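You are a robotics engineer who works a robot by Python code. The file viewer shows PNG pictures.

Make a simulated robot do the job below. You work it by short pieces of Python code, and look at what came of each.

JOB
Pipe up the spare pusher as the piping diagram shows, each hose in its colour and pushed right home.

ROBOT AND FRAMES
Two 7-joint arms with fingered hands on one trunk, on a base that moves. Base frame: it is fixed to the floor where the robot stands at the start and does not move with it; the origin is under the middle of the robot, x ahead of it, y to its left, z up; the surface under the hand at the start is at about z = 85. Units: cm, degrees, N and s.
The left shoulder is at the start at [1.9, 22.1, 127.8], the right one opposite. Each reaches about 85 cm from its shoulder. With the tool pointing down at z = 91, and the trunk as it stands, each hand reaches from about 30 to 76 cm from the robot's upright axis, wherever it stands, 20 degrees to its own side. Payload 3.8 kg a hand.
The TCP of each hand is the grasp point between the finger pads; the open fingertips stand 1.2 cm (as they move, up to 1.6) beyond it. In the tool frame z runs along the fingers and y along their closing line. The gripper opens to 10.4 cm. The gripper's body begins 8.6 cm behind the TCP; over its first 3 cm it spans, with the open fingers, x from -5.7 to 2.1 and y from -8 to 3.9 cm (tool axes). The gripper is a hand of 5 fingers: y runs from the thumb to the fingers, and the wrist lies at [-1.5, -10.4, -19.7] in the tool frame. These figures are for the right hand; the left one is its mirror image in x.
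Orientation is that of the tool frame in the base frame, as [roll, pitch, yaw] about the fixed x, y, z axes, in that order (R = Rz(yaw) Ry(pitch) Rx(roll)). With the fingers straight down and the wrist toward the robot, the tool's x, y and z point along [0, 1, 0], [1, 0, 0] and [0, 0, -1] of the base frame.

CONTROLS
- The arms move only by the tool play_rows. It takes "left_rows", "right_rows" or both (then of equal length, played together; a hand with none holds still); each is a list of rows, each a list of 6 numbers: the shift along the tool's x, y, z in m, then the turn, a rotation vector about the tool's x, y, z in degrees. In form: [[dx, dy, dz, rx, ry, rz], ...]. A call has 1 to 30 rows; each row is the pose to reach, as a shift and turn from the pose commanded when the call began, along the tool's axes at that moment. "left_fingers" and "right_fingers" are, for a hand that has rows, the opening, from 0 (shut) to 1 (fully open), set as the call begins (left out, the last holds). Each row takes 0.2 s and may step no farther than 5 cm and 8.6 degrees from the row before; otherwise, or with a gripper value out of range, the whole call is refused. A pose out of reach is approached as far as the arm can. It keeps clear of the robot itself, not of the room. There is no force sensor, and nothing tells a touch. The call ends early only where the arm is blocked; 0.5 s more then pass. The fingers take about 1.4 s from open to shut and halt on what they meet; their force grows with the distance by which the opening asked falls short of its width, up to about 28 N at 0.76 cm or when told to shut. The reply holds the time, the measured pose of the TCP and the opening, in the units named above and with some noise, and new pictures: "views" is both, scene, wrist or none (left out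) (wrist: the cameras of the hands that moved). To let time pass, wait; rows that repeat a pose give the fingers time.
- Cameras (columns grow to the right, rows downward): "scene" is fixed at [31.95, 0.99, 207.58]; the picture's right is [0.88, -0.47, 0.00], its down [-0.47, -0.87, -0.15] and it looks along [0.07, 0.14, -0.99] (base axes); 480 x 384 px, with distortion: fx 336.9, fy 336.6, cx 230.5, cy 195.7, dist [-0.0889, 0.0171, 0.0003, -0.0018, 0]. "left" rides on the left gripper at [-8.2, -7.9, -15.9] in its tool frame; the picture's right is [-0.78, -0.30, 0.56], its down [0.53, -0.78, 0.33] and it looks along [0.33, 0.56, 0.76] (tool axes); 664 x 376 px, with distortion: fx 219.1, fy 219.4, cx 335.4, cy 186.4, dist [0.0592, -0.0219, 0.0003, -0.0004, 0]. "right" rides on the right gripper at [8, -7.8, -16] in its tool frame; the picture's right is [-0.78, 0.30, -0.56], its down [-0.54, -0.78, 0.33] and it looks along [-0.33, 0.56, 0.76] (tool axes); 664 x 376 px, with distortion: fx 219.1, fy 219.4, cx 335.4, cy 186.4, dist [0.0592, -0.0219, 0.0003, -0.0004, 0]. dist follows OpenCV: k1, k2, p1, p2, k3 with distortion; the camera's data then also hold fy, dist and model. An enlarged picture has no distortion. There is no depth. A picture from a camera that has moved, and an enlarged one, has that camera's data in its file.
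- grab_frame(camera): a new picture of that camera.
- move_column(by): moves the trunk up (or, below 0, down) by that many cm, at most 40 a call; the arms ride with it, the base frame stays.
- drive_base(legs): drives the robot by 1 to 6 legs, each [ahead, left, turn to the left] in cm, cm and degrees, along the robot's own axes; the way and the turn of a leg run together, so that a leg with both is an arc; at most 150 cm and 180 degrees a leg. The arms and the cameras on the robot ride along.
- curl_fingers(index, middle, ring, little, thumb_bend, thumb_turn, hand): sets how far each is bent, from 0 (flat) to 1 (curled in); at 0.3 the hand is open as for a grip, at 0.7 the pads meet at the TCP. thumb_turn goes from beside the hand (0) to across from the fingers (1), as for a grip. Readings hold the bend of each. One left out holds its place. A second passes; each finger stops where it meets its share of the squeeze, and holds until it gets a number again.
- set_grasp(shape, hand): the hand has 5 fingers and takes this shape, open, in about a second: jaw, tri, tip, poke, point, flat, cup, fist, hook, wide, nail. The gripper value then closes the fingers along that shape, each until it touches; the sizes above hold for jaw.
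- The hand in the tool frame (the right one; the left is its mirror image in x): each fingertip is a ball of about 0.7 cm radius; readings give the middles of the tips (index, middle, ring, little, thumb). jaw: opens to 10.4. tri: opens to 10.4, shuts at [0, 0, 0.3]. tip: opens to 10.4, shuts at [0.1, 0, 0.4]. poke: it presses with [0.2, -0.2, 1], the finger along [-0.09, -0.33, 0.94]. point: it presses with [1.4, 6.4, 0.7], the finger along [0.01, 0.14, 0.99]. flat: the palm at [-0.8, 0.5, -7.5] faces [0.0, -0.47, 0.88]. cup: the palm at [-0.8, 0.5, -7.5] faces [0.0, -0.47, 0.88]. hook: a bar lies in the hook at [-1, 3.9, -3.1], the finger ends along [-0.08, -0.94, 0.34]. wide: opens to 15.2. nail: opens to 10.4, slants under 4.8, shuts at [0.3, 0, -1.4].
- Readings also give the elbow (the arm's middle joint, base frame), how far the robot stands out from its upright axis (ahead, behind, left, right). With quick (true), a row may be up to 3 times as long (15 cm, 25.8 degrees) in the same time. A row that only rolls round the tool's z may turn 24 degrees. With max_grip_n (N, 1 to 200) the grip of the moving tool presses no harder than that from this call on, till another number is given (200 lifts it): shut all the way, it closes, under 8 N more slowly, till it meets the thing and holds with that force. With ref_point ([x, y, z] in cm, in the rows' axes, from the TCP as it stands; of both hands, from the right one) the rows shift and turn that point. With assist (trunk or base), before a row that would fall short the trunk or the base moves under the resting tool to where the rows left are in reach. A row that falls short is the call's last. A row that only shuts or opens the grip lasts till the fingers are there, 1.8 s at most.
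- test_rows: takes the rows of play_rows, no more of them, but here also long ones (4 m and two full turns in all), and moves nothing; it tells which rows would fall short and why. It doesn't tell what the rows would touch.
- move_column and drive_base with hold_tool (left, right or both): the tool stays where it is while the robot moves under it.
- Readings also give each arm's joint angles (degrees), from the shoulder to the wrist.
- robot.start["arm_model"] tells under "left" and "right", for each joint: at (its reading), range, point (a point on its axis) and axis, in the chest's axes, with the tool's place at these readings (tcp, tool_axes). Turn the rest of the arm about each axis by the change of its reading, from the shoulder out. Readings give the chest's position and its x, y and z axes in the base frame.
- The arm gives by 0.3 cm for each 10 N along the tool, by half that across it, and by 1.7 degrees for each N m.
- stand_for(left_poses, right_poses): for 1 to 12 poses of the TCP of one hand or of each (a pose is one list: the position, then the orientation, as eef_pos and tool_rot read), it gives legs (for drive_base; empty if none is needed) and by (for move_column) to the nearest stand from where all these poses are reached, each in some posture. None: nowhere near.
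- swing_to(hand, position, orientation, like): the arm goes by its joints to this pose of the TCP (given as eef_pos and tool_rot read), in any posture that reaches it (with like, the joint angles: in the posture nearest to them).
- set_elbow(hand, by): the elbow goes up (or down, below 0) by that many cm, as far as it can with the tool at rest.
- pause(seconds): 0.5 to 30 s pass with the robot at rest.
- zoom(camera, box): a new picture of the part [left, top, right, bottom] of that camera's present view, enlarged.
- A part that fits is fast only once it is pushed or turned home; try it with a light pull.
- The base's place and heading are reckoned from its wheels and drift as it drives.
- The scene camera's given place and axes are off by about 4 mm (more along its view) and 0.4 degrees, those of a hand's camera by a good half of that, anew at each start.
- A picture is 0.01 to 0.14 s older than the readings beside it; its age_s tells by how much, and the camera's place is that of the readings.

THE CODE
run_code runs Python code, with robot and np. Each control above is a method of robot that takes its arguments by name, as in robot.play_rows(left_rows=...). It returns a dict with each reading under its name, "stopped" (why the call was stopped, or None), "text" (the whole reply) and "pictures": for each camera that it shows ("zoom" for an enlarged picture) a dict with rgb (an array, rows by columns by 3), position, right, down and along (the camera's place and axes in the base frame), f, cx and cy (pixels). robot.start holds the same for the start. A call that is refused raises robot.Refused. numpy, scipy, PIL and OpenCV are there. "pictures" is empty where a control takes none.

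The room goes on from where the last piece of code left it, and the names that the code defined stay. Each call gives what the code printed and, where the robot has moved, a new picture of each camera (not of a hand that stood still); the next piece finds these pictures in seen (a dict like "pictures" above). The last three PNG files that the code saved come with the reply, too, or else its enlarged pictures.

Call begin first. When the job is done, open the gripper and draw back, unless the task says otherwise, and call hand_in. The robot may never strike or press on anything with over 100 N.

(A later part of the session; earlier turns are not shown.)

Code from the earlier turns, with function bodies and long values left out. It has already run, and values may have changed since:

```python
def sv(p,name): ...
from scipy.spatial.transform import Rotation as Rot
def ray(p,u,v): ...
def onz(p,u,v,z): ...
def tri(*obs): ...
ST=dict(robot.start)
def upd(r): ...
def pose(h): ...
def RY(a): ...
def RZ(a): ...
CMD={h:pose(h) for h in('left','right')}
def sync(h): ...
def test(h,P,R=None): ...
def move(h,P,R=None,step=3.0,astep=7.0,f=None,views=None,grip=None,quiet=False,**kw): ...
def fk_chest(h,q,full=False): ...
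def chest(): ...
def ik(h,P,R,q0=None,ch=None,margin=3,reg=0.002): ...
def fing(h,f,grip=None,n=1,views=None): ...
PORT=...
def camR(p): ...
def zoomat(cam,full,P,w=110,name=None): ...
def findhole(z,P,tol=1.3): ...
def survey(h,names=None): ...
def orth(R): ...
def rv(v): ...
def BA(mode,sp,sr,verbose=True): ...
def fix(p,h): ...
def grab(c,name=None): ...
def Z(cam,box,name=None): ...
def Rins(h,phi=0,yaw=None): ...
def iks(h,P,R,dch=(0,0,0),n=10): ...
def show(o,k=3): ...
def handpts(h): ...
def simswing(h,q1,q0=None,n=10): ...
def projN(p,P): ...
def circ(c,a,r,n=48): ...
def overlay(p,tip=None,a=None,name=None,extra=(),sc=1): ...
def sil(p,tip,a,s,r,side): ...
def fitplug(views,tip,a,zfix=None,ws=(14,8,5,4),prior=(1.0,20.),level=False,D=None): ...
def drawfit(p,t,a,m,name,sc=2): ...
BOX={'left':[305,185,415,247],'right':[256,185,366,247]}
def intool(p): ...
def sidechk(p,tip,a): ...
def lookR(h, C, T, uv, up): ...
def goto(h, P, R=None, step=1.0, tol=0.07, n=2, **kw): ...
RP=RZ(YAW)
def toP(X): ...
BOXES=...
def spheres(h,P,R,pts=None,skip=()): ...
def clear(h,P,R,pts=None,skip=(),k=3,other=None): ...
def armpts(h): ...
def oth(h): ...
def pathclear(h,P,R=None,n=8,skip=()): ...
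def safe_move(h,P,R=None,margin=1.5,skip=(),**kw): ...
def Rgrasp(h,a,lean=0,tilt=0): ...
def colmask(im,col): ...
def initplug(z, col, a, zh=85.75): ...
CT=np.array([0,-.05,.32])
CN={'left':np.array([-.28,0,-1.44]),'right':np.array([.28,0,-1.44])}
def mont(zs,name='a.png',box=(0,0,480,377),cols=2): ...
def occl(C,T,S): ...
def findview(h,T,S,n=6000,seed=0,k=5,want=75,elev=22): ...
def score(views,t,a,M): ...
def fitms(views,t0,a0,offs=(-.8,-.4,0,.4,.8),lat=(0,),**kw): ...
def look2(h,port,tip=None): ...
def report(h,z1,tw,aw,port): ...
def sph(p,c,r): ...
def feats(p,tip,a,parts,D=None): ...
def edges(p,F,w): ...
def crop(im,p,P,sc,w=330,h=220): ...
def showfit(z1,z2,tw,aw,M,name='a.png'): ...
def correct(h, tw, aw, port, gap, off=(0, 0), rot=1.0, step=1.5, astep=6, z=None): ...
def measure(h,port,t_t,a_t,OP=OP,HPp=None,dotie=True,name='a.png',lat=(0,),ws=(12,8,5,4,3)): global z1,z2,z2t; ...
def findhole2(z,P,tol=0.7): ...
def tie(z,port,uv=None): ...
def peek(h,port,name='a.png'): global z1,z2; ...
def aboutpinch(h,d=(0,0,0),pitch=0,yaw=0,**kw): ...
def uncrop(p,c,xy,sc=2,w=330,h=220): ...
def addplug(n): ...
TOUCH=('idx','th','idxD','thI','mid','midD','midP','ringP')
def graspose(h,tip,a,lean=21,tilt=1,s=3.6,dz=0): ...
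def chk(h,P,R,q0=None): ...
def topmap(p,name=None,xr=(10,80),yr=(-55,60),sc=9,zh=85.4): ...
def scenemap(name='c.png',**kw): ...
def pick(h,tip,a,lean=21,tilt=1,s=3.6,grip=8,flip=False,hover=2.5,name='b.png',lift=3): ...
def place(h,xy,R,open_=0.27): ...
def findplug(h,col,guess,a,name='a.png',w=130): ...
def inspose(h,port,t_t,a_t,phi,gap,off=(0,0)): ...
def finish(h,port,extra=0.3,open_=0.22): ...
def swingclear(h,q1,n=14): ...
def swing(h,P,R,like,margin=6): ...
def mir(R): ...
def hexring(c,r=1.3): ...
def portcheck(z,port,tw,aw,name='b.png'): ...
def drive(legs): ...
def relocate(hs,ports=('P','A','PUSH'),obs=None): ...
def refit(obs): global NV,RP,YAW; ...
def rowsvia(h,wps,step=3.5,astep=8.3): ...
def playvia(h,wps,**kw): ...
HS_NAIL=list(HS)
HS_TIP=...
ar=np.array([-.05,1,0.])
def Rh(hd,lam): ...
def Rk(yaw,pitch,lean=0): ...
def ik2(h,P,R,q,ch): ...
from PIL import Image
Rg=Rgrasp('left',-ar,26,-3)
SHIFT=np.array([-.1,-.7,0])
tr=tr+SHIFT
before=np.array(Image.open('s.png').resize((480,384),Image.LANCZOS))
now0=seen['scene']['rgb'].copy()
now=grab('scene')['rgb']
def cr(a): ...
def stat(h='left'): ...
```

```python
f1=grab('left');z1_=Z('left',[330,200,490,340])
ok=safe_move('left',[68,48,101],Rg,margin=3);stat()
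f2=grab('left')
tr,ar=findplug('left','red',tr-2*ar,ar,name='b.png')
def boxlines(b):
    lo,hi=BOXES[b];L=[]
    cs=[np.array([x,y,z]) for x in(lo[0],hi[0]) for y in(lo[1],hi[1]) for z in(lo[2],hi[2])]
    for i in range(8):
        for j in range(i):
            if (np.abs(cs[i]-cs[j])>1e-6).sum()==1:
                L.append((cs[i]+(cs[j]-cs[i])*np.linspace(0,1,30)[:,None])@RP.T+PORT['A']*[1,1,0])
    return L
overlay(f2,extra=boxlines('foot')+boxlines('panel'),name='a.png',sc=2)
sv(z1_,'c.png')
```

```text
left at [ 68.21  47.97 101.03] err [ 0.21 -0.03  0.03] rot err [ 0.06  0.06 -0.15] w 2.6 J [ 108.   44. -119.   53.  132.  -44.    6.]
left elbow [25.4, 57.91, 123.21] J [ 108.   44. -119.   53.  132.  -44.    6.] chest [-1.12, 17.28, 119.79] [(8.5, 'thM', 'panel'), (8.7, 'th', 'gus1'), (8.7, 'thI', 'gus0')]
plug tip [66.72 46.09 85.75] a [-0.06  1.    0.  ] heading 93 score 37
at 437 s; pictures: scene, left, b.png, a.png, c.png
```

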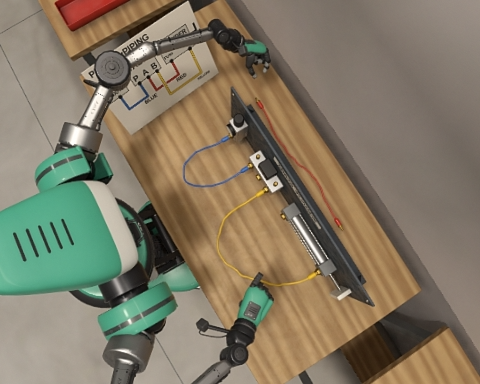

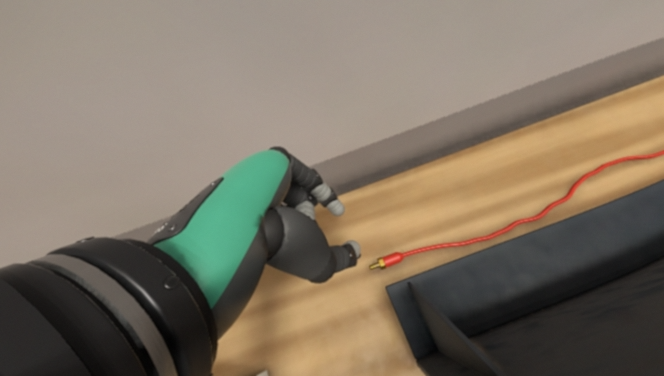

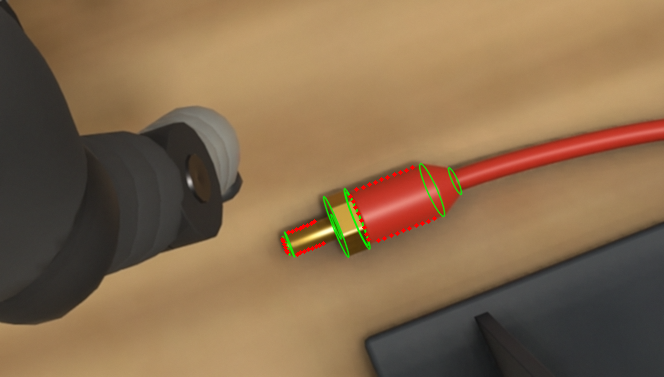

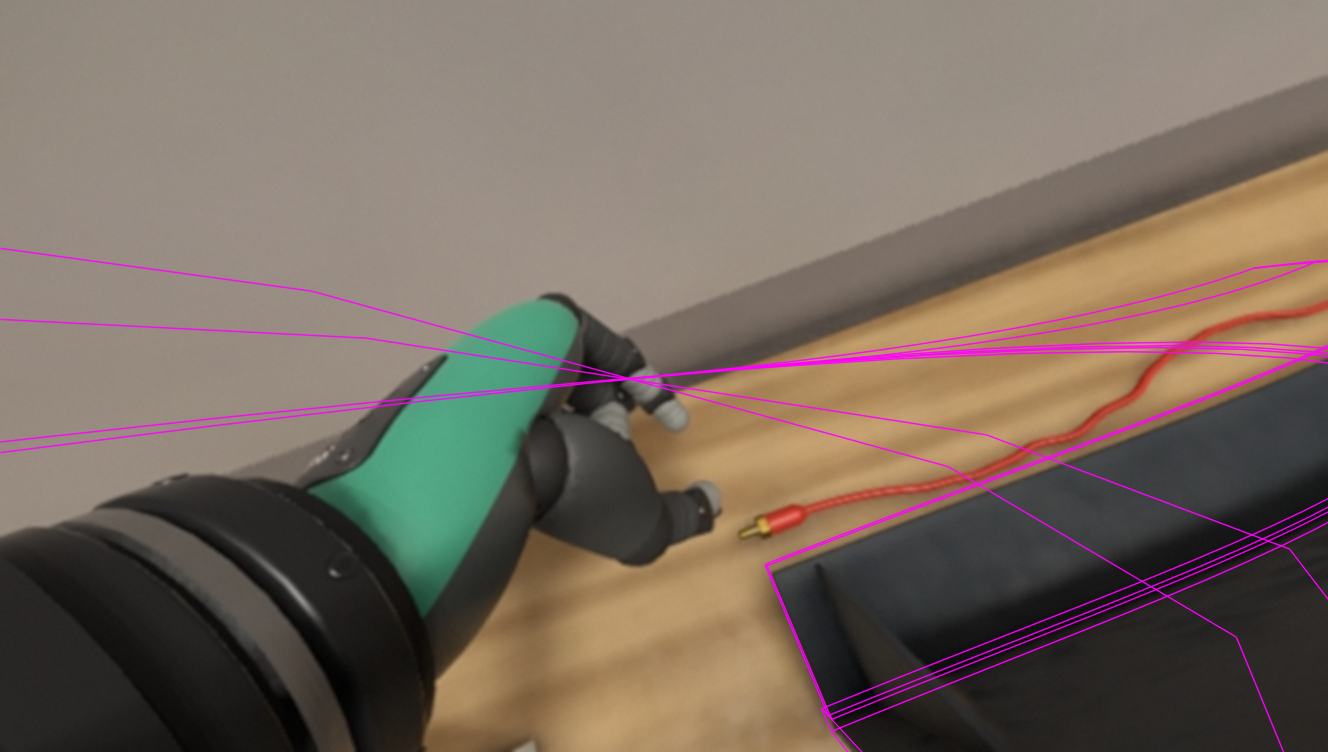

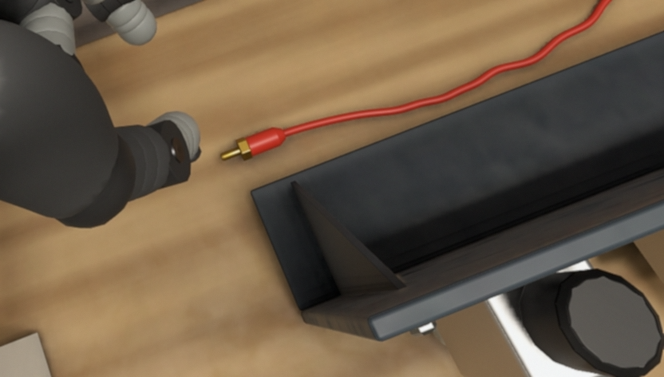

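```python
# two views: z1_ (zoom from above) and f2 (full, lower)
for nm,u1,u2 in(('foot corner',(252,190),(386,287)),('gusset end',(296,182),(410,283))):
    X=tri((z1_,*u1),(f2,*u2));X=X[0] if isinstance(X,tuple) else X;print(nm,X,toP(X))
for z in(85,85.5,86): print(z,toP(onz(z1_,252,190,z)),toP(onz(z1_,296,182,z)))
# gusset top on the plane u=7.3
d=ray(z1_,402,287);d=d[1] if isinstance(d,tuple) else d;C=np.array(z1_['position']);t=(7.3-toP(C)[0])/((d@RP)[0]);print('gusset top',toP(C+t*d))
print('plug',toP(tr),toP(tr-3*ar))
```

```text
foot corner [63.82 44.77 85.67] [14.78 26.77 85.67]
gusset end [63.47 41.46 85.23] [14.23 23.49 85.23]
85 [14.87 26.66 85.  ] [14.28 23.41 85.  ]
85.5 [14.8  26.71 85.5 ] [14.21 23.49 85.5 ]
86 [14.73 26.75 86.  ] [14.15 23.57 86.  ]
gusset top [  7.3   26.5  113.74]
plug [17.76 27.92 85.75] [17.74 24.92 85.75]
at 437 s; pictures: none, as the robot has not moved
```

```python
o,d=ray(z1_,402,287);t=(23.5-toP(o)[1])/((d@RP)[1]);print('gusset hyp pt',toP(o+t*d))
o,d=ray(f2,498,376);t=(23.5-toP(o)[1])/((d@RP)[1]);print('gusset hyp pt',toP(o+t*d))
BOXES['foot']=([7,-52,85],[14.85,26.8,85.8])
for k in list(BOXES):
    if k.startswith('gus'): del BOXES[k]
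for i,(u,z) in enumerate([(8.5,104),(9.7,101),(10.9,98),(12,95),(13.2,92),(14.3,89)]): BOXES['gus%d'%i]=([7,23,85],[u,24,z])
Rg=Rgrasp('left',-ar,24,-3);G=tr-3.1*ar;G[2]=86.0;Pg=G-Rg@CT
q,e,pts=ik('left',Pg,Rg);print(q.round(),e,pts[3],clear('left',Pg,Rg,pts,k=8))
print(test('left',Pg,Rg))
```

```text
gusset hyp pt [  6.61  23.5  100.68]
gusset hyp pt [ 6.83 23.5  99.11]
[  95.   39. -122.   56.  130.  -26.    8.] 0.0003149373065804746 [ 27.16  55.82 117.8 ] [(0.2, 'idx', 'table'), (0.6, 'cam', 'gus0'), (0.8, 'th', 'foot'), (1.0, 'thI', 'gus5'), (1.1, 'cam', 'panel'), (1.8, 'thM', 'gus4'), (2.4, 'thM', 'gus3'), (2.9, 'cam', 'gus1')]
every row is in reach
left fingertips at the last pose, as now bent (base frame): [[69.0, 43.1, 85.7], [66.4, 46.3, 91.0], [66.1, 47.9, 91.0], [66.0, 49.2, 90.8], [64.9, 42.9, 86.0]]
at 437 s; pictures: scene
```

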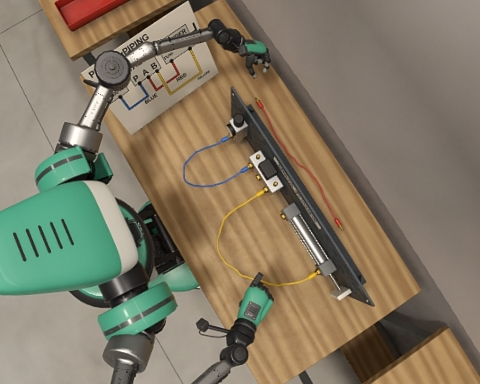

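```python
for k in list(BOXES):
    if k.startswith('gus'): del BOXES[k]
for i,(u,z) in enumerate([(8.3,100),(9.4,98),(10.6,95.7),(11.8,93.4),(13,91),(14.3,88.5)]): BOXES['gus%d'%i]=([7,23,85],[u,24,z])
for lean in(24,30,35):
  for tilt in(-3,-6):
    for yw in(0,-10):
        Rg=RZ(yw)@Rgrasp('left',-ar,lean,tilt);G=tr-3.1*ar;G[2]=86.05;Pg=G-Rg@CT
        q,e,pts=ik('left',Pg,Rg);cl=clear('left',Pg,Rg,pts,k=5,skip=('idx','th'))
        print(lean,tilt,yw,q.round(),round(e,2),cl)
```

```text
24 -3 0 [  95.   39. -122.   56.  130.  -26.    9.] 0.0 [(1.0, 'thI', 'gus5'), (1.1, 'cam', 'panel'), (1.2, 'thI', 'foot'), (1.4, 'idxD', 'table'), (1.9, 'thM', 'gus4')]
24 -3 -10 [  89.   37. -111.   46.  137.  -37.  -12.] 0.0 [(1.1, 'cam', 'panel'), (1.2, 'thI', 'foot'), (1.4, 'thI', 'gus5'), (1.4, 'idxD', 'table'), (2.3, 'thI', 'gus4')]
24 -6 0 [  94.   37. -121.   52.  132.  -30.    8.] 0.0 [(1.0, 'thI', 'gus5'), (1.3, 'idxD', 'table'), (1.3, 'thI', 'foot'), (2.0, 'thM', 'gus4'), (2.1, 'cam', 'panel')]
24 -6 -10 [  89.   34. -112.   41.  138.  -41.  -11.] 0.0 [(1.3, 'idxD', 'table'), (1.3, 'thI', 'foot'), (1.4, 'thI', 'gus5'), (2.1, 'cam', 'panel'), (2.4, 'thI', 'gus4')]
30 -3 0 [  90.   41. -114.   53.  137.  -28.    0.] 0.0 [(1.1, 'thI', 'foot'), (1.1, 'thI', 'gus5'), (1.1, 'cam', 'panel'), (1.4, 'idxD', 'table'), (2.0, 'thI', 'gus4')]
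30 -3 -10 [  85.   36. -106.   40.  143.  -41.  -18.] 0.0 [(1.1, 'thI', 'foot'), (1.4, 'idxD', 'table'), (1.4, 'cam', 'panel'), (1.5, 'thI', 'gus5'), (2.4, 'thI', 'gus4')]
30 -6 0 [  90.   39. -114.   50.  138.  -32.    1.] 0.0 [(1.2, 'thI', 'gus5'), (1.2, 'thI', 'foot'), (1.3, 'idxD', 'table'), (2.1, 'thI', 'gus4'), (2.2, 'cam', 'panel')]
30 -6 -10 [  85.   33. -107.   34.  144.  -45.  -17.] 0.0 [(1.3, 'idxD', 'table'), (1.3, 'thI', 'foot'), (1.6, 'thI', 'gus5'), (2.5, 'cam', 'panel'), (2.5, 'thI', 'gus4')]
35 -3 0 [  86.   42. -108.   51.  142.  -30.   -6.] 0.0 [(1.0, 'thI', 'foot'), (1.2, 'cam', 'panel'), (1.2, 'thI', 'gus5'), (1.3, 'idxD', 'table'), (2.1, 'thI', 'gus4')]
35 -3 -10 [  82.   34. -102.   33.  148.  -46.  -23.] 0.0 [(1.1, 'thI', 'foot'), (1.3, 'idxD', 'table'), (1.6, 'thI', 'gus5'), (2.1, 'cam', 'panel'), (2.5, 'thI', 'gus4')]
35 -6 0 [  86.   39. -109.   47.  143.  -34.   -4.] 0.0 [(1.1, 'thI', 'foot'), (1.2, 'idxD', 'table'), (1.3, 'thI', 'gus5'), (2.2, 'cam', 'panel'), (2.2, 'thI', 'gus4')]
35 -6 -10 [  82.   30. -103.   26.  148.  -50.  -21.] 0.0 [(1.2, 'idxD', 'table'), (1.2, 'thI', 'foot'), (1.7, 'thI', 'gus5'), (2.6, 'thI', 'gus4'), (3.0, 'cam', 'panel')]
at 437 s; pictures: none, as the robot has not moved
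```

```python
Rg=RZ(-3)@Rgrasp('left',-ar,27,-5.5);G=tr-3.1*ar;G[2]=86.1;Pg=G-Rg@CT
ok=safe_move('left',Pg+[1.2,0.5,7],Rg,margin=1.5,step=2);stat()
if ok: ok=safe_move('left',Pg+[1.0,0,2.6],Rg,margin=1.5,step=1.2);stat()
tr,ar=findplug('left','red',tr-2*ar,ar,name='b.png')
p,R=pose('left');print((np.array(ST['left_fingertips'])@R.T+p)[[0,4]],toP((np.array(ST['left_fingertips'])@R.T+p)[[0,4]]),toP(tr))
```

```text
left at [68.24 43.66 92.97] err [ 0.07  0.02 -0.41] rot err [ 0.07 -0.06  0.14] w 2.6 J [  97.   38. -115.   48.  134.  -40.    2.]
left elbow [27.57, 54.99, 119.22] J [  97.   38. -115.   48.  134.  -40.    2.] chest [-1.2, 17.29, 120.19] [(4.4, 'cam', 'panel'), (4.5, 'th', 'gus4'), (4.7, 'thI', 'gus3')]
left at [68.13 43.08 88.82] err [ 0.16 -0.06 -0.16] rot err [-0.13 -0.07  0.14] w 2.6 J [  91.   36. -112.   45.  134.  -37.   -0.]
left elbow [27.99, 54.49, 116.83] J [  91.   36. -112.   45.  134.  -37.   -0.] chest [-1.18, 17.34, 120.18] [(2.5, 'thI', 'gus5'), (2.7, 'idx', 'table'), (3.1, 'thI', 'gus4')]
plug tip [67.2  44.84 85.75] a [0.12 0.99 0.  ] heading 83 score 18
[[70.07 42.83 88.23]
 [65.99 43.03 88.74]] [[20.9  24.45 88.23]
 [16.84 24.91 88.74]] [18.16 26.64 85.75]
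at 440 s; pictures: scene, left, b.png
```

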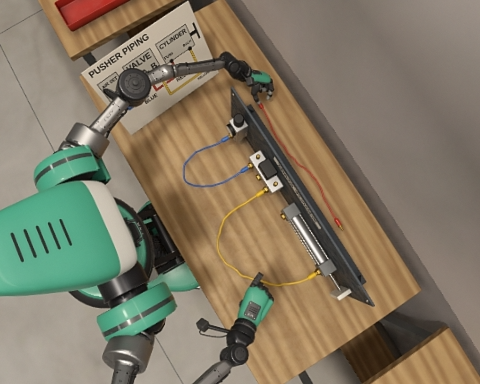

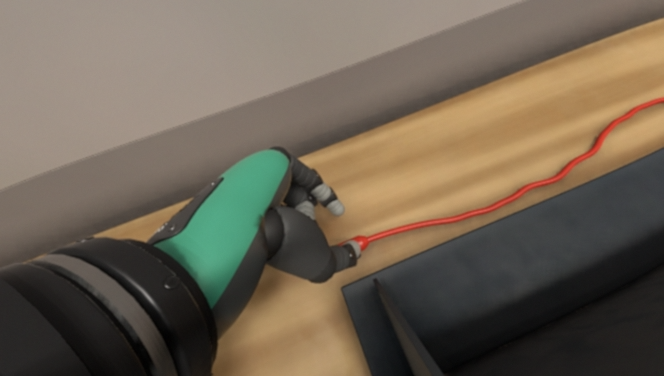

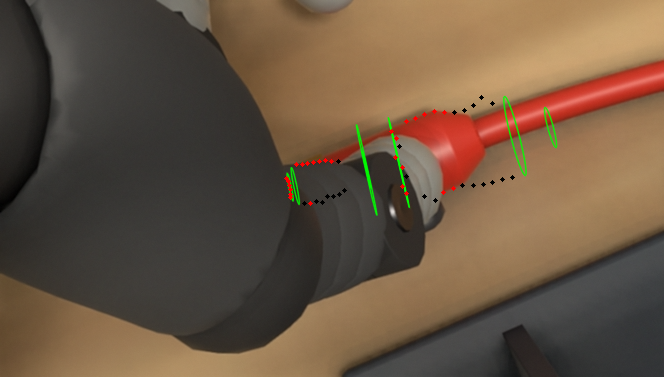

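```python
tr=np.array([66.72,46.09,85.75]);ar=np.array([-.06,1,0]);ar/=np.linalg.norm(ar)
z0=Z('left',BOX['left']);overlay(z0,tr,ar,name='b.png')
goto('left',Pg+[0.25,0,0.9],Rg,step=.8)
z1=Z('left',BOX['left']);overlay(z1,tr,ar,name='a.png')
p,R=pose('left');print(toP((np.array(ST['left_fingertips'])@R.T+p)[[0,4]]),toP(tr))
```

```text
left at [67.3  43.22 87.45] err [0.08 0.08 0.17] cmd off [-0.13  0.09  0.3 ]
[[20.08 24.64 86.86]
 [16.02 25.1  87.37]] [17.76 27.92 85.75]
at 443 s; pictures: scene, left, b.png, a.png
```

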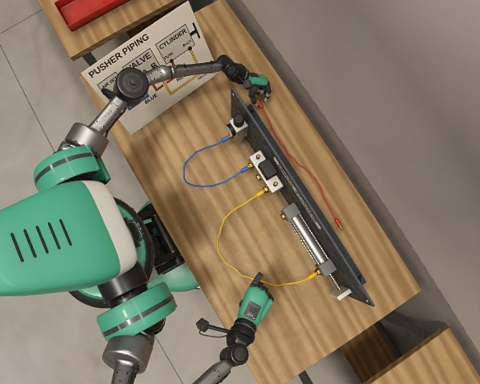

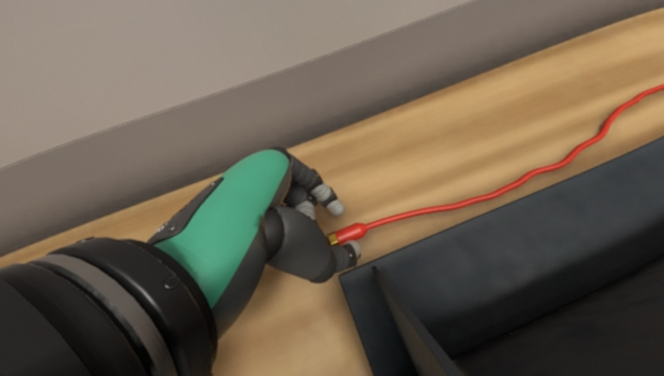

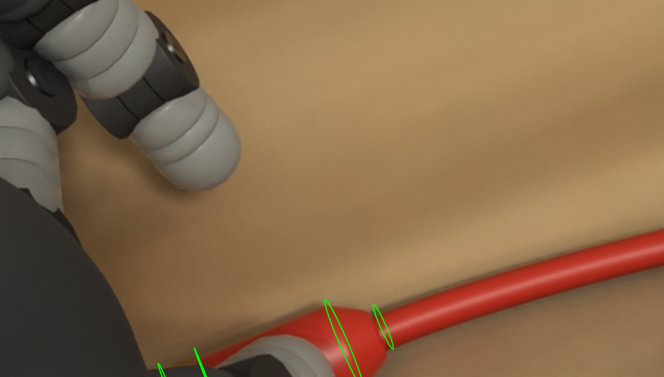

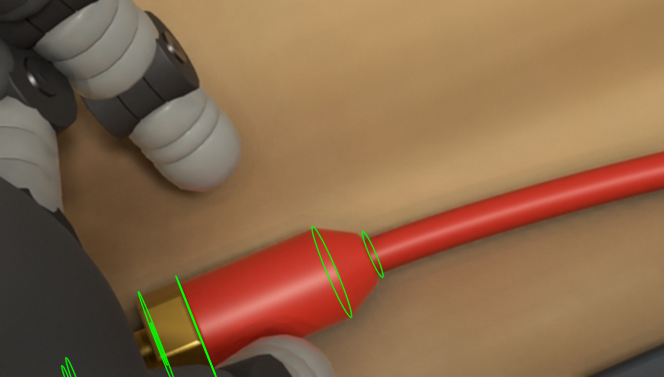

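```python
move('left',CMD['left'][0]+[-.1,0,-1.05],step=.4)
def tips(h='left'):
    p,R=pose(h);T=(np.array(ST[h+'_fingertips'])@R.T+p)[[0,4]];print('tips',T.round(2).tolist(),'P',toP(T).round(2).tolist());return T
tips();z0=Z('left',BOX['left'])
fing('left',0.0,grip=10,n=4);tips();z1=Z('left',BOX['left'])
mont([overlay(z0,tr,ar) if False else z0,z1],'a.png',box=(0,0,560,377))
```

```text
left at [67.11 43.27 86.47] err [ 0.11  0.03 -0.06] rot err [-0.13 -0.07  0.14] w 2.61 J [  88.   38. -111.   47.  134.  -34.   -1.]
tips [[69.05, 43.02, 85.88], [64.97, 43.22, 86.39]] P [[19.9, 24.71, 85.88], [15.84, 25.16, 86.39]]
left w 1.12 bend [0.65, 0.98, 1.0, 1.0, 0.66, 1.0] tips [[-0.11, 1.16, 0.41], [0.92, -0.34, -5.41], [2.38, -0.74, -6.25], [3.61, -0.82, -6.64], [0.0, -1.34, 0.35]]
tips [[68.1, 42.97, 85.93], [65.61, 43.08, 86.17]] P [[18.94, 24.72, 85.93], [16.46, 24.98, 86.17]]
at 445 s; pictures: scene, left, a.png
```

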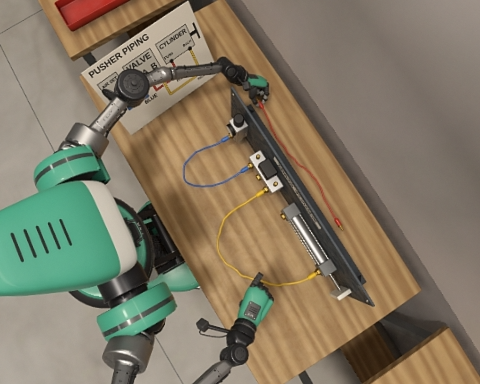

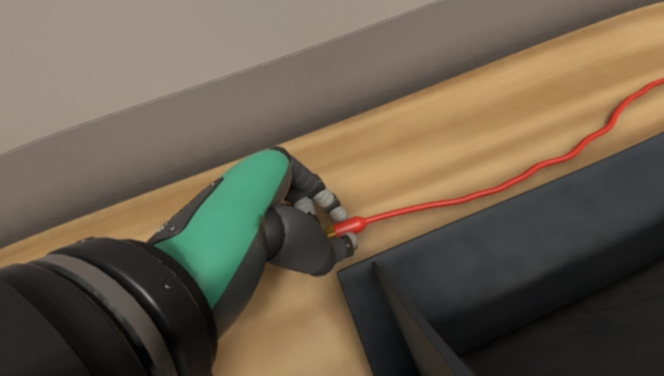

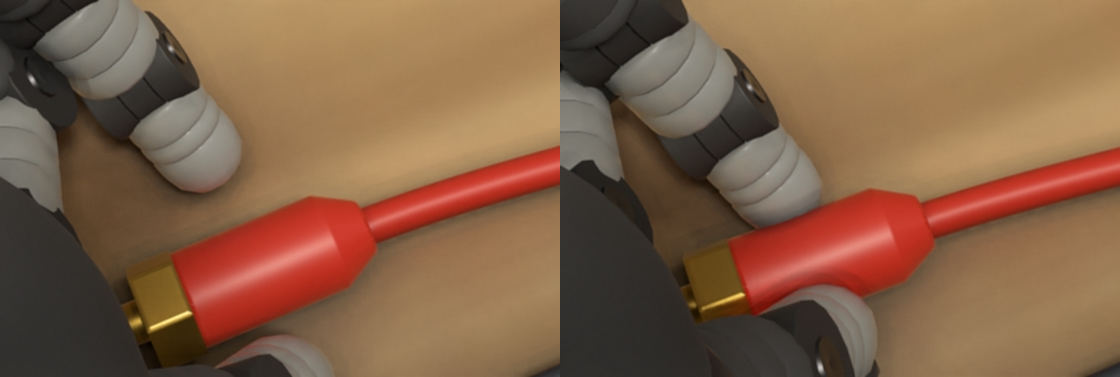

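```python
P0=CMD['left'][0].copy()
print(test('left',P0+[1.0,10,0.2]),pathclear('left',P0+[1.0,10,0.2],skip=TOUCH))
move('left',P0+[0.3,2,0.15],step=.7)
z0=Z('left',BOX['left']);tips()
if ST['left_gripper_width']>.8:
    move('left',P0+[1.0,10,0.2],step=1.2);tips();stat()
z1=Z('left',BOX['left']);mont([z0,z1],'a.png',box=(0,0,560,377))
```

```text
left hand would fall short: row 3 (row 3: the arm is stretched; short by 1.9 cm and 0.0 degrees; the last pose is in reach with the trunk moved by -15.0 cm; with assist the robot looks for a place from which the rows are in reach)
left fingertips at the last pose, as now bent (base frame): [[69.2, 53.0, 86.2], [68.2, 56.5, 91.0], [67.8, 58.2, 91.0], [67.7, 59.5, 91.0], [66.7, 53.1, 86.4]] ((2.2, 'cam', 'panel', np.float64(0.12)), array([  81.,   28., -100.,   11.,  143.,  -53.,  -25.]))
left at [67.5  44.99 86.5 ] err [ 0.2  -0.25 -0.18] rot err [-0.13 -0.07  0.14] w 1.13 J [  86.   37. -108.   42.  135.  -38.   -5.]
tips [[68.63, 44.71, 86.08], [66.14, 44.82, 86.32]] P [[19.58, 26.42, 86.08], [17.1, 26.69, 86.32]]
left at [67.93 51.25 86.62] err [-0.07 -1.99 -0.11] rot err [-0.13 -0.07  0.14] w 1.13 J [  81.   26. -100.    9.  142.  -54.  -24.]
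tips [[69.06, 50.97, 86.2], [66.57, 51.08, 86.44]] P [[20.39, 32.64, 86.2], [17.91, 32.91, 86.44]]
left elbow [29.28, 49.27, 112.47] J [  81.   26. -100.    9.  142.  -54.  -24.] chest [-1.16, 17.37, 120.0] [(0.5, 'idx', 'table'), (5.1, 'wrist', 'board'), (6.1, 'th', 'foot')]
at 448 s; pictures: scene, left, a.png
```

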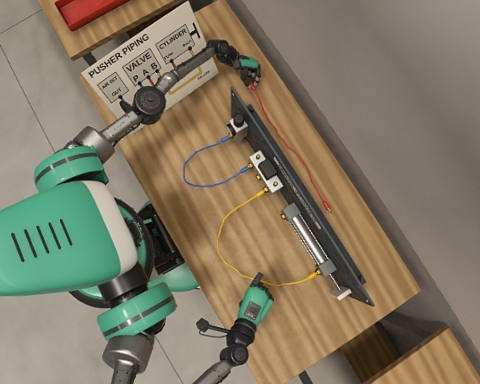

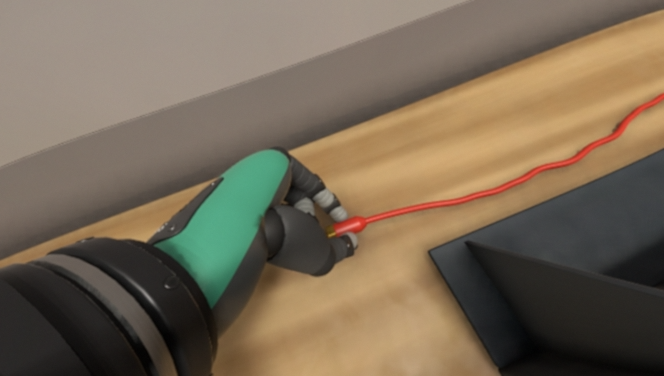

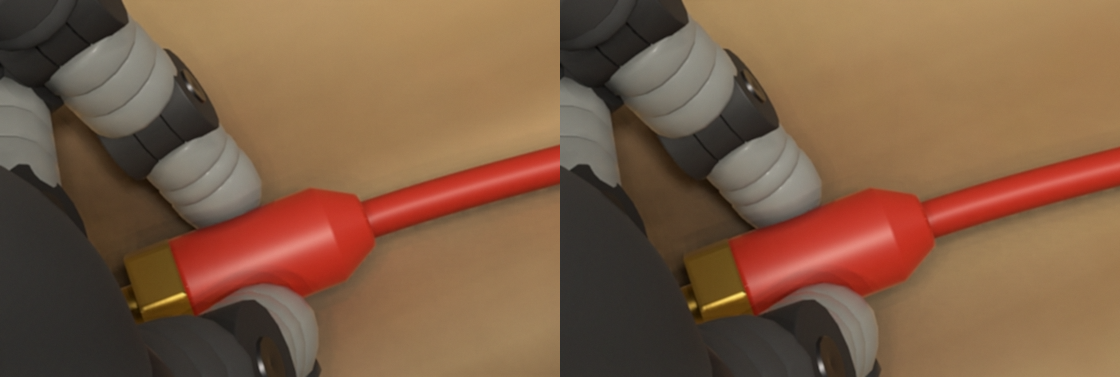

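```python
sync('left');P1=CMD['left'][0].copy()
move('left',P1+[0,-.1,-.2],step=.3)
fing('left',0.25,grip=200)
upd(robot.curl_fingers(hand='left',middle=1.0,ring=1.0,little=1.0))
move('left',P1+[0,-.3,3],step=1)
Rn=Rgrasp('left',-ar,12,0)
print(safe_move('left',[67.5,52.5,94],Rn,margin=2));stat()
tr,ar=findplug('left','red',[67.8,52],ar,name='b.png');print(toP(tr))
```

```text
left at [67.84 50.97 86.38] err [-0.09 -0.18 -0.04] rot err [-0.1  -0.01 -0.  ] w 1.17 J [  81.   27. -100.   12.  142.  -52.  -23.]
left w 2.91 bend [0.58, 0.94, 0.96, 0.97, 0.6, 1.0] tips [[-0.04, 2.24, 0.44], [0.92, -0.54, -4.91], [2.52, -0.66, -5.72], [3.69, -0.84, -6.35], [0.02, -2.07, 0.28]]
left at [67.93 50.94 89.51] err [ 0.   -0.01 -0.11] rot err [ 0.   -0.09 -0.05] w 2.95 J [ 85.  36. -99.  29. 134. -49. -14.]
left at [67.51 52.39 93.92] err [ 0.01 -0.11 -0.08] rot err [ 0.09  0.1  -0.05] w 2.95 J [ 103.   46. -120.   58.  113.  -35.   12.]
True
left elbow [25.17, 58.59, 121.23] J [ 103.   46. -120.   58.  113.  -35.   12.] chest [-1.15, 17.38, 120.0] [(3.0, 'cam', 'panel'), (7.9, 'idx', 'table'), (9.5, 'elbow', 'board')]
plug tip [67.67 53.91 85.75] a [-0.02  1.    0.  ] heading 91 score 33
[19.19 35.66 85.75]
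at 454 s; pictures: scene, left, b.png
```

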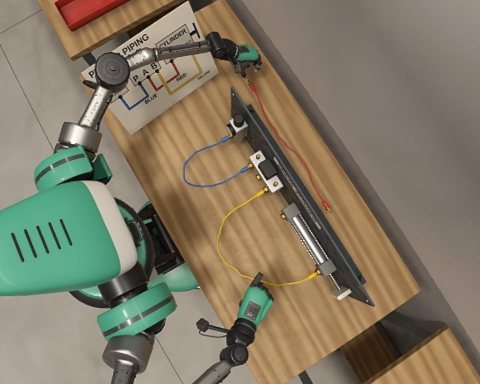

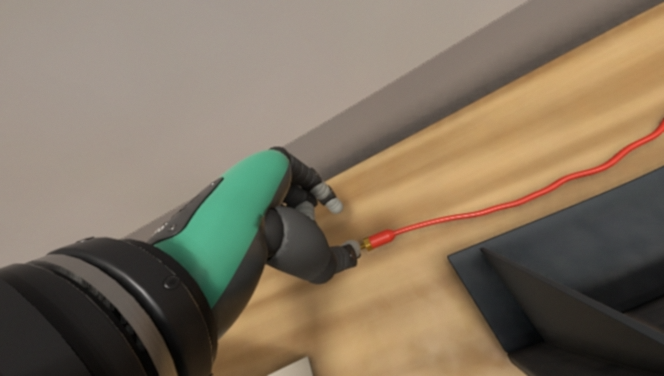

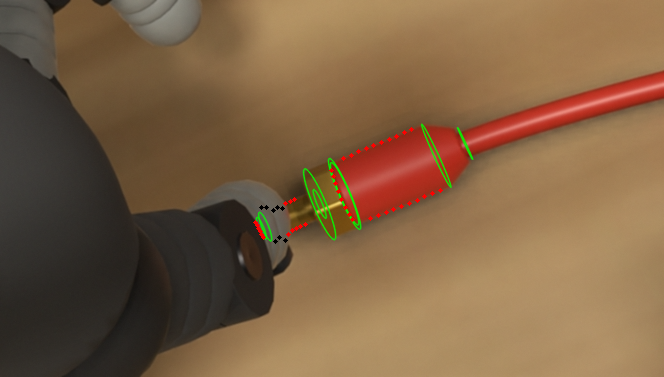

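```python
upd(robot.set_grasp(shape='nail',hand='left'));HS=HS_NAIL
fing('left',0.245,grip=200);upd(robot.curl_fingers(hand='left',middle=1.0,ring=1.0,little=1.0))
LEAN=10
Pn,Rn=graspose('left',tr,ar,LEAN,1,3.3);Rn=Rgrasp('left',-ar,LEAN,0);Pn=np.array([*(tr-3.3*ar)[:2],85.77])-Rn@CN['left']
def wp(c,yaw,pitch,lean=LEAN):
    R=Rk(yaw,pitch,lean);return (np.array(c,float)-R@CN['left'],R)
W1=[(Pn,Rn),wp((68,51,90),0,0),wp((68.5,52,100),0,12),wp((68.5,52,113),0,35),wp((68.5,52,128),0,62),wp((68,53,143),0,78),wp((66,54,152),0,82),wp((57,53,154),0,82),wp((47,48,156),0,82)]
def sim(h,W,ch=None,q=None,n=3,skip=TOUCH):
    q=np.array(ST[h+'_joint angles'] if q is None else q,float);p,R=W[0]
    for P,Rn_ in W:
        w=Rot.from_matrix(R.T@Rn_).as_rotvec();worst=[]
        for t in np.linspace(0,1,n+1)[1:]:
            Pi=p+(P-p)*t;Ri=R@Rot.from_rotvec(w*t).as_matrix();q,e,pts=ik(h,Pi,Ri,q,ch,reg=.006);worst+=clear(h,Pi,Ri,pts,skip,1)
        print((P+Rn_@CN[h]).round(),q.round(),round(e,2),'elb',pts[3].round(),min(worst));p,R=P,Rn_
    return q
sim('left',W1)
rows=rowsvia('left',W1,step=8,astep=20);print(len(rows),robot.test_rows(left_rows=rows)['text'])
```

```text
left w 2.4 bend [0.72, 0.93, 0.96, 0.97, 0.5, 1.0] tips [[-0.27, 1.83, -1.38], [0.84, -0.39, -4.82], [2.53, -0.76, -5.62], [3.64, -0.72, -6.31], [-0.2, -2.0, -1.54]]
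[68. 51. 86.] [  91.   40. -118.   49.  115.  -27.    6.] 0.0 elb [ 27.  56. 116.] (1.1, 'cam', 'panel')
[68. 51. 90.] [  96.   42. -117.   52.  115.  -31.    6.] 0.0 elb [ 26.  57. 119.] (1.2, 'cam', 'panel')
[ 68.  52. 100.] [ 109.   52. -122.   68.  104.  -25.   16.] 0.0 elb [ 23.  61. 123.] (0.6, 'cam', 'panel')
[ 68.  52. 113.] [ 116.   64. -115.   84.   62.  -15.   48.] 0.01 elb [ 18.  64. 124.] (6.5, 'cam', 'panel')
[ 68.  52. 128.] [ 93.  67. -75.  88.  14. -12.  77.] 0.01 elb [ 17.  65. 120.] (3.3, 'elbow', 'board')
[ 68.  53. 143.] [ 98.  61. -65.  78.   8.  -7.  76.] 0.0 elb [ 20.  64. 122.] (4.0, 'elbow', 'board')
[ 66.  54. 152.] [120.  59. -83.  71.  19.  -4.  74.] 0.01 elb [ 19.  63. 127.] (7.6, 'elbow', 'board')
[ 57.  53. 154.] [135.  72. -93.  91.  31. -14.  67.] 0.0 elb [ 12.  66. 127.] (10.4, 'elbow', 'board')
[ 47.  48. 156.] [144.  79. -90. 111.  41. -30.  61.] 0.0 elb [  9.  68. 126.] (10.3, 'elbow', 'board')
17 every row is in reach
left fingertips at the last pose, as now bent (base frame): [[47.3, 48.1, 157.9], [42.9, 49.9, 155.8], [42.6, 51.6, 155.6], [42.4, 52.8, 155.6], [46.6, 48.1, 153.9]]
at 458 s; pictures: scene, left
```

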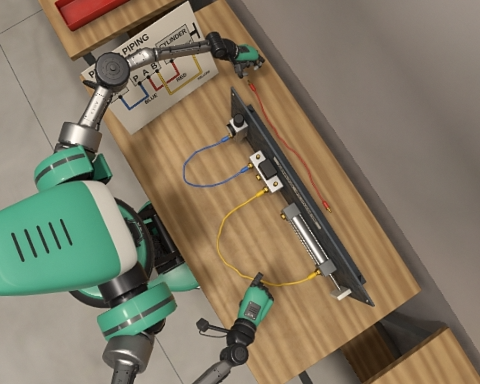

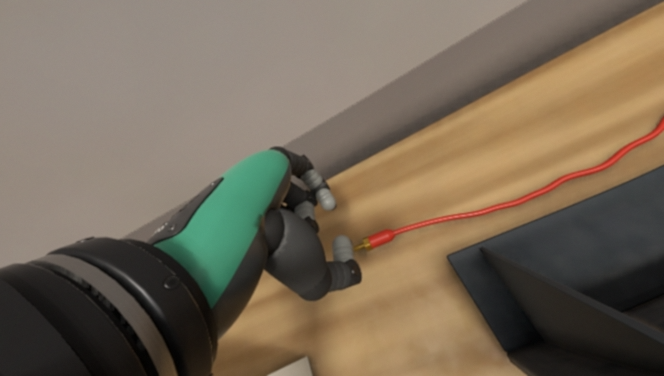

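```python
LEAN=20;YW=-6
Rn=RZ(YW)@Rgrasp('left',-ar,LEAN,0);Gn=np.array([*(tr-3.3*ar)[:2],85.77]);Pn=Gn-Rn@CN['left']
def wp(c,yaw,pitch,lean=20):
    R=Rk(yaw,pitch,lean);return (np.array(c,float)-R@CN['left'],R)
print(clear('left',Pn,Rn,ik('left',Pn,Rn)[2],k=6))
q=sim('left',[(Pn,Rn),wp((68,52,91),-6,0)])
c,Rc=chest();ch2=(c+[-2,0,16],Rc)
print('trunk up')
q=sim('left',[wp((67,52,107),-6,0),wp((68,52,118),-4,20),wp((68,52,131),0,45,15),wp((68,53,145),0,65,10),wp((66,54,153),0,72,10),wp((57,53,155),0,75,10),wp((48,48,156),0,75,10),wp((49,40,156),0,75,10)],ch2,q)
for bx,by in((-27,-14),(-32,-18)):
    print('base',bx,by);ch3=(np.array([bx-2.3,by,136]),Rc)
    sim('left',[wp((49+bx+1,40+by-17,156),0,75,10),wp((22,-20,150),-15,72,10),wp((22,-20,142),-15,68,10),wp((22,-8,127),-10,50,10),wp((22,6,111),-5,28,15),wp((22,18,97),0,8,20),wp((22,27,87),0,0,20)],ch3,q)
```

```text
[(-0.0, 'idx', 'table'), (3.0, 'cam', 'panel'), (5.3, 'thI', 'foot'), (6.0, 'wrist', 'board'), (6.2, 'cam', 'gus0'), (7.0, 'cam', 'gus1')]
[68. 51. 86.] [ 81.  37. -99.  33. 133. -39. -23.] 0.0 elb [ 27.  55. 113.] (1.0, 'litP', 'table')
[68. 52. 91.] [  86.   40. -100.   36.  131.  -44.  -20.] 0.0 elb [ 27.  56. 115.] (2.7, 'litP', 'table')
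trunk up
[ 67.  52. 107.] [ 85.  35. -98.  27. 133. -47. -24.] 0.0 elb [ 26.  54. 131.] (10.1, 'thM', 'panel')
[ 68.  52. 118.] [ 93.  54. -98.  60. 128. -27. -18.] 0.0 elb [ 21.  61. 135.] (10.8, 'thM', 'panel')
[ 68.  52. 131.] [ 124.   60. -130.   80.  126.    6.   -9.] 0.02 elb [ 17.  64. 142.] (16.8, 'thM', 'panel')
[ 68.  53. 145.] [ 134.   60. -133.   82.  130.   18.  -17.] 0.0 elb [ 15.  64. 145.] (26.3, 'elbow', 'board')
[ 66.  54. 153.] [ 140.   62. -130.   82.  128.   16.  -17.] 0.0 elb [ 14.  64. 145.] (27.9, 'elbow', 'board')
[ 57.  53. 155.] [ 164.   76. -144.  104.  152.   18.  -46.] 0.01 elb [  6.  67. 143.] (26.9, 'elbow', 'board')
[ 48.  48. 156.] [ 32. 116.  -9. 125. 161.  28. -42.] 0.06 elb [ -2.  66. 148.] (23.5, 'elbow', 'board')
[ 49.  40. 156.] [ 15. 144.   1. 128. 161.  45. -17.] 0.54 elb [ -0.  57. 159.] (38.1, 'elbow', 'board')
base -27 -14
[ 23.   9. 156.] [ 15. 144.   1. 128. 161.  45. -17.] 0.36 elb [-26.  25. 159.] (57.3, 'thM', 'panel')
[ 22. -20. 150.] [-63. 143.  78. 121. 161.  63. -63.] 4.61 elb [ -2.  23. 144.] (53.2, 'fore', 'table')
[ 22. -20. 142.] [-63. 144.  70. 124. 161.  67. -59.] 3.17 elb [ -1.  23. 144.] (48.6, 'fore', 'table')
[ 22.  -8. 127.] [-63. 126.  52. 134. 161.  60. -56.] 2.19 elb [ -7.  30. 141.] (39.9, 'thM', 'table')
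[ 22.   6. 111.] [-42. 135.   8. 124. 151.  42. -18.] 0.0 elb [ -8.  28. 148.] (25.8, 'thM', 'table')
[22. 18. 97.] [-63. 126.  14.  97. 117.  17.  17.] 0.02 elb [ -8.  31. 140.] (12.4, 'litP', 'table')
[22. 27. 87.] [-63. 131.  -0.  88.  90.  20.  51.] 7.6 elb [ -6.  30. 140.] (2.2, 'litP', 'table')
base -32 -18
[ 18.   5. 156.] [ 15. 144.   1. 128. 161.  45. -17.] 0.36 elb [-31.  21. 159.] (60.7, 'wrist', 'table')
[ 22. -20. 150.] [-63. 139.  78. 115. 161.  52. -61.] 3.2 elb [ -8.  21. 144.] (53.0, 'elbow', 'table')
[ 22. -20. 142.] [-63. 140.  70. 118. 161.  57. -58.] 1.76 elb [ -8.  21. 144.] (49.2, 'wrist', 'table')
[ 22.  -8. 127.] [-36. 144.  24. 125. 161.  55. -27.] 0.76 elb [-12.  20. 152.] (39.9, 'thM', 'table')
[ 22.   6. 111.] [-46. 129.  14. 112. 145.  30. -16.] 0.0 elb [-14.  26. 145.] (25.8, 'thM', 'table')
[22. 18. 97.] [-63. 142.   0.  85. 100.  27.  52.] 1.33 elb [ -8.  22. 141.] (12.4, 'litP', 'table')
[22. 27. 87.] [-63. 133.  -0.  82.  78.  19.  66.] 10.37 elb [-11.  25. 140.] (2.2, 'litP', 'table')
at 458 s; pictures: none, as the robot has not moved
```

```python
def sh(W,d): return [(P+np.array(d,float),R) for P,R in W]
def testW(h,W):
    rows=rowsvia(h,W,step=60,astep=60);t=robot.test_rows(**{h+'_rows':rows})['text'];print(len(rows),t.split('\n')[0][:600])
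for up in(10,16):
  Wa=[(Pn,Rn),wp((68,52,91),-6,0)]
  Wb=[wp((68,52,118),-4,20),wp((68,52,131),0,45,15),wp((68,53,145),0,65,10),wp((66,54,153),0,72,10),wp((57,53,155),0,75,10),wp((50,48,156),0,75,10)]
  for bx,by in((-27,-14),(-32,-18),(-30,-26)):
    Wc=[wp((22,-20,150),-15,72,10),wp((22,-20,142),-15,68,10),wp((22,-8,127),-10,50,10),wp((22,6,111),-5,28,15),wp((22,18,97),0,8,20),wp((22,27,87),0,0,20)]
    print(up,bx,by,end=' ');testW('left',Wa+sh(Wb,(2,0,-up))+sh(Wc,(2-1-bx,17.3-by,-up)))
```

```text
10 -27 -14 14 every row is in reach
10 -32 -18 14 every row is in reach
10 -30 -26 14 every row is in reach
16 -27 -14 14 every row is in reach
16 -32 -18 14 every row is in reach
16 -30 -26 14 left hand would fall short: row 14 (row 14: the arm is stretched; short by 2.0 cm and 1.0 degrees; the last pose is in reach with the trunk moved by -10.0 cm; with assist the robot looks for a place from which the rows are in reach)
at 458 s; pictures: scene
```

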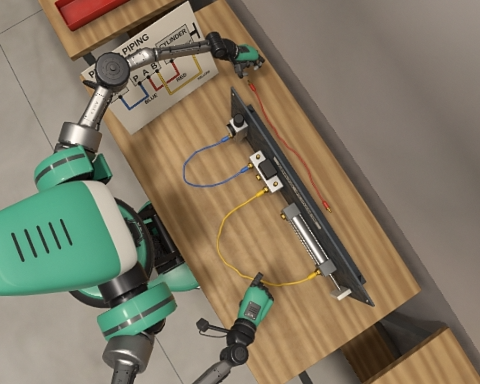

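```python
YW=-4;Rn=RZ(YW)@Rgrasp('left',-ar,20,1);Gn=np.array([*(tr-3.4*ar)[:2],85.77]);Pn=Gn-Rn@CN['left']
ok=safe_move('left',Pn+[0,0,2.5],Rn,margin=1.5,step=2,skip=TOUCH)
goto('left',Pn+[0,0,.83],Rn);tips()
z0=Z('left',BOX['left']);overlay(z0,tr,ar,name='a.png');stat()
```

```text
left at [67.67 50.01 86.72] err [-0.09 -0.27 -0.1 ] rot err [-0.21 -0.12 -0.02] w 2.55 J [  84.   42. -102.   44.  128.  -36.  -14.]
left at [67.68 50.23 85.26] err [-0.08 -0.05  0.11] cmd off [0.02 0.09 0.11]
tips [[69.68, 50.4, 86.73], [65.55, 50.72, 86.79]] P [[20.98, 32.04, 86.73], [16.88, 32.61, 86.79]]
left elbow [26.43, 55.96, 113.65] J [  82.   40. -100.   40.  129.  -36.  -17.] chest [-1.14, 17.39, 120.0] [(1.0, 'idx', 'table'), (2.5, 'cam', 'panel'), (5.2, 'thI', 'foot')]
at 461 s; pictures: scene, left, a.png
```

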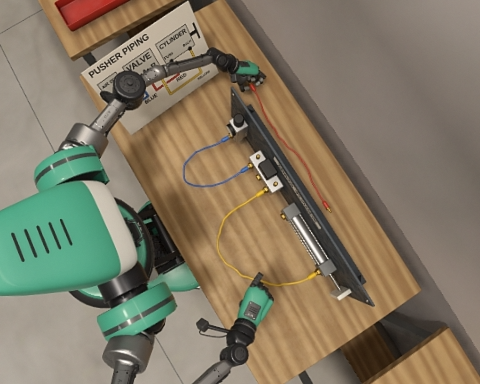

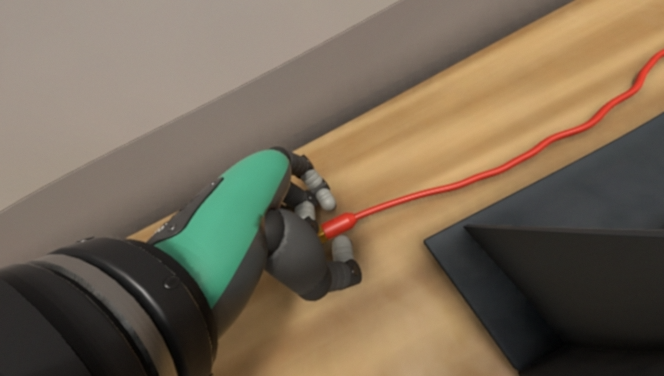

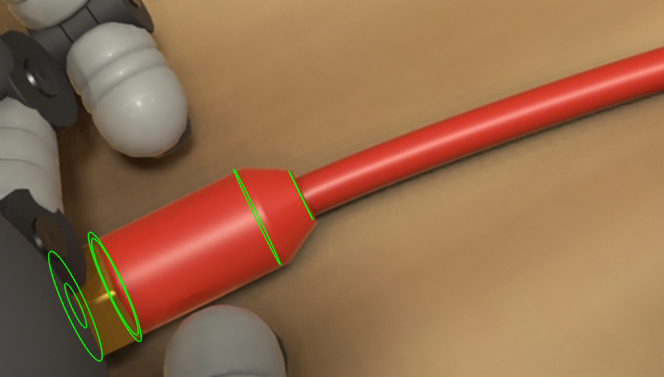

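```python
move('left',CMD['left'][0]+[0.05,0,-.95],step=.48);tips()
z0=Z('left',BOX['left']);fing('left',0.0,grip=20,n=4);tips();z1=Z('left',BOX['left'])
move('left',CMD['left'][0]+[0.2,0.8,5],step=.9);tips();print(ST['left_fingertips'],ST['left_gripper_width'])
z2=Z('left',BOX['left']);mont([z0,z1,z2],'a.png',box=(0,0,480,377),cols=3)
```

```text
left at [67.73 50.41 84.39] err [-0.1   0.03  0.08] rot err [-0.21 -0.12 -0.02] w 2.55 J [ 80.  39. -98.  38. 130. -36. -18.]
tips [[69.73, 50.58, 85.86], [65.6, 50.9, 85.92]] P [[21.04, 32.22, 85.86], [16.94, 32.79, 85.92]]
left w 0.99 bend [0.74, 1.0, 1.0, 1.0, 0.5, 1.0] tips [[-0.32, 1.07, -1.41], [0.91, -0.26, -5.69], [2.39, -0.73, -6.24], [3.63, -0.81, -6.78], [-0.18, -1.32, -1.63]]
tips [[68.81, 50.52, 85.82], [66.43, 50.84, 85.94]] P [[20.12, 32.2, 85.82], [17.76, 32.67, 85.94]]
left at [67.98 51.1  89.39] err [-0.05 -0.08  0.08] rot err [-0.21 -0.12 -0.02] w 1.0 J [  87.   43. -102.   43.  128.  -38.  -13.]
tips [[69.2, 51.26, 90.82], [66.61, 51.29, 90.96]] P [[20.55, 32.92, 90.82], [17.96, 33.11, 90.96]]
[[-0.28, 1.24, -1.39], [0.91, -0.31, -6.0], [2.49, -0.42, -6.57], [3.72, -0.49, -7.15], [-0.44, -1.35, -1.54]] 1.0
at 466 s; pictures: scene, left, a.png
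```

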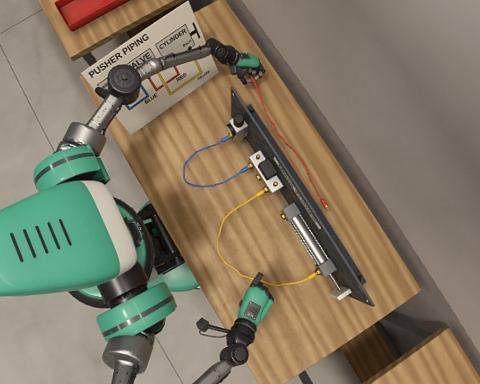

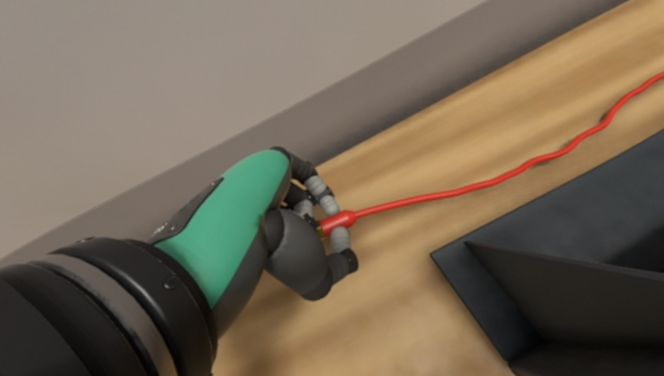

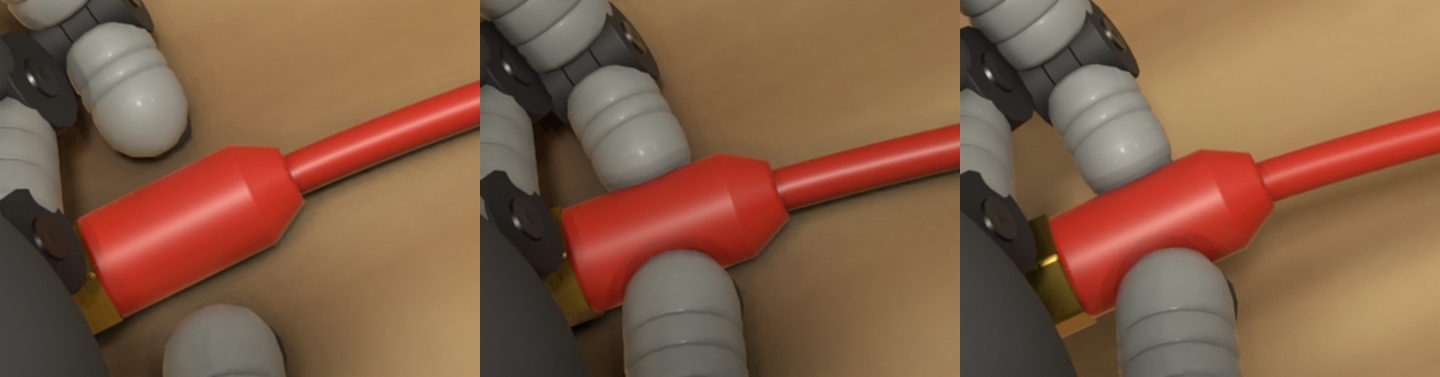

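```python
move('left',CMD['left'][0]+[0.6,1.0,2],step=1.5,quiet=True)
upd(robot.move_column(by=14));print(ST['stopped'],ST['chest position'],ST['time']);sync('left');sync('right');stat();tips()
if ST['left_gripper_width']>.7:
    W=[wp((68,52.5,118),-4,20),wp((68,52.5,131),0,45,15)]
    testW('left',W);playvia('left',W,step=3.2);stat();print(ST['left_gripper_width'],ST['time'])
z2=Z('left',BOX['left']);sv(z2,'a.png')
```

```text
None [-3.15, 17.31, 130.23] 468.8
left elbow [27.41, 50.65, 125.23] J [  82.   28. -100.   16.  136.  -49.  -26.] chest [-3.15, 17.31, 130.23] [(10.7, 'cam', 'panel'), (12.2, 'wrist', 'board'), (12.7, 'thI', 'gus1')]
tips [[69.58, 52.2, 102.7], [67.16, 52.33, 102.75]] P [[20.99, 33.84, 102.7], [18.58, 34.12, 102.75]]
2 every row is in reach
left [0.33 0.07 0.  ] [ 122.   60. -123.   78.   98.   -4.   18.]
left elbow [16.22, 63.32, 136.53] J [ 122.   60. -123.   78.   98.   -4.   18.] chest [-3.11, 17.39, 129.84] [(20.0, 'elbow', 'board'), (22.2, 'thI', 'panel'), (29.3, 'thI', 'knob')]
1.03 471.5
at 472 s; pictures: scene, right, left, a.png
```

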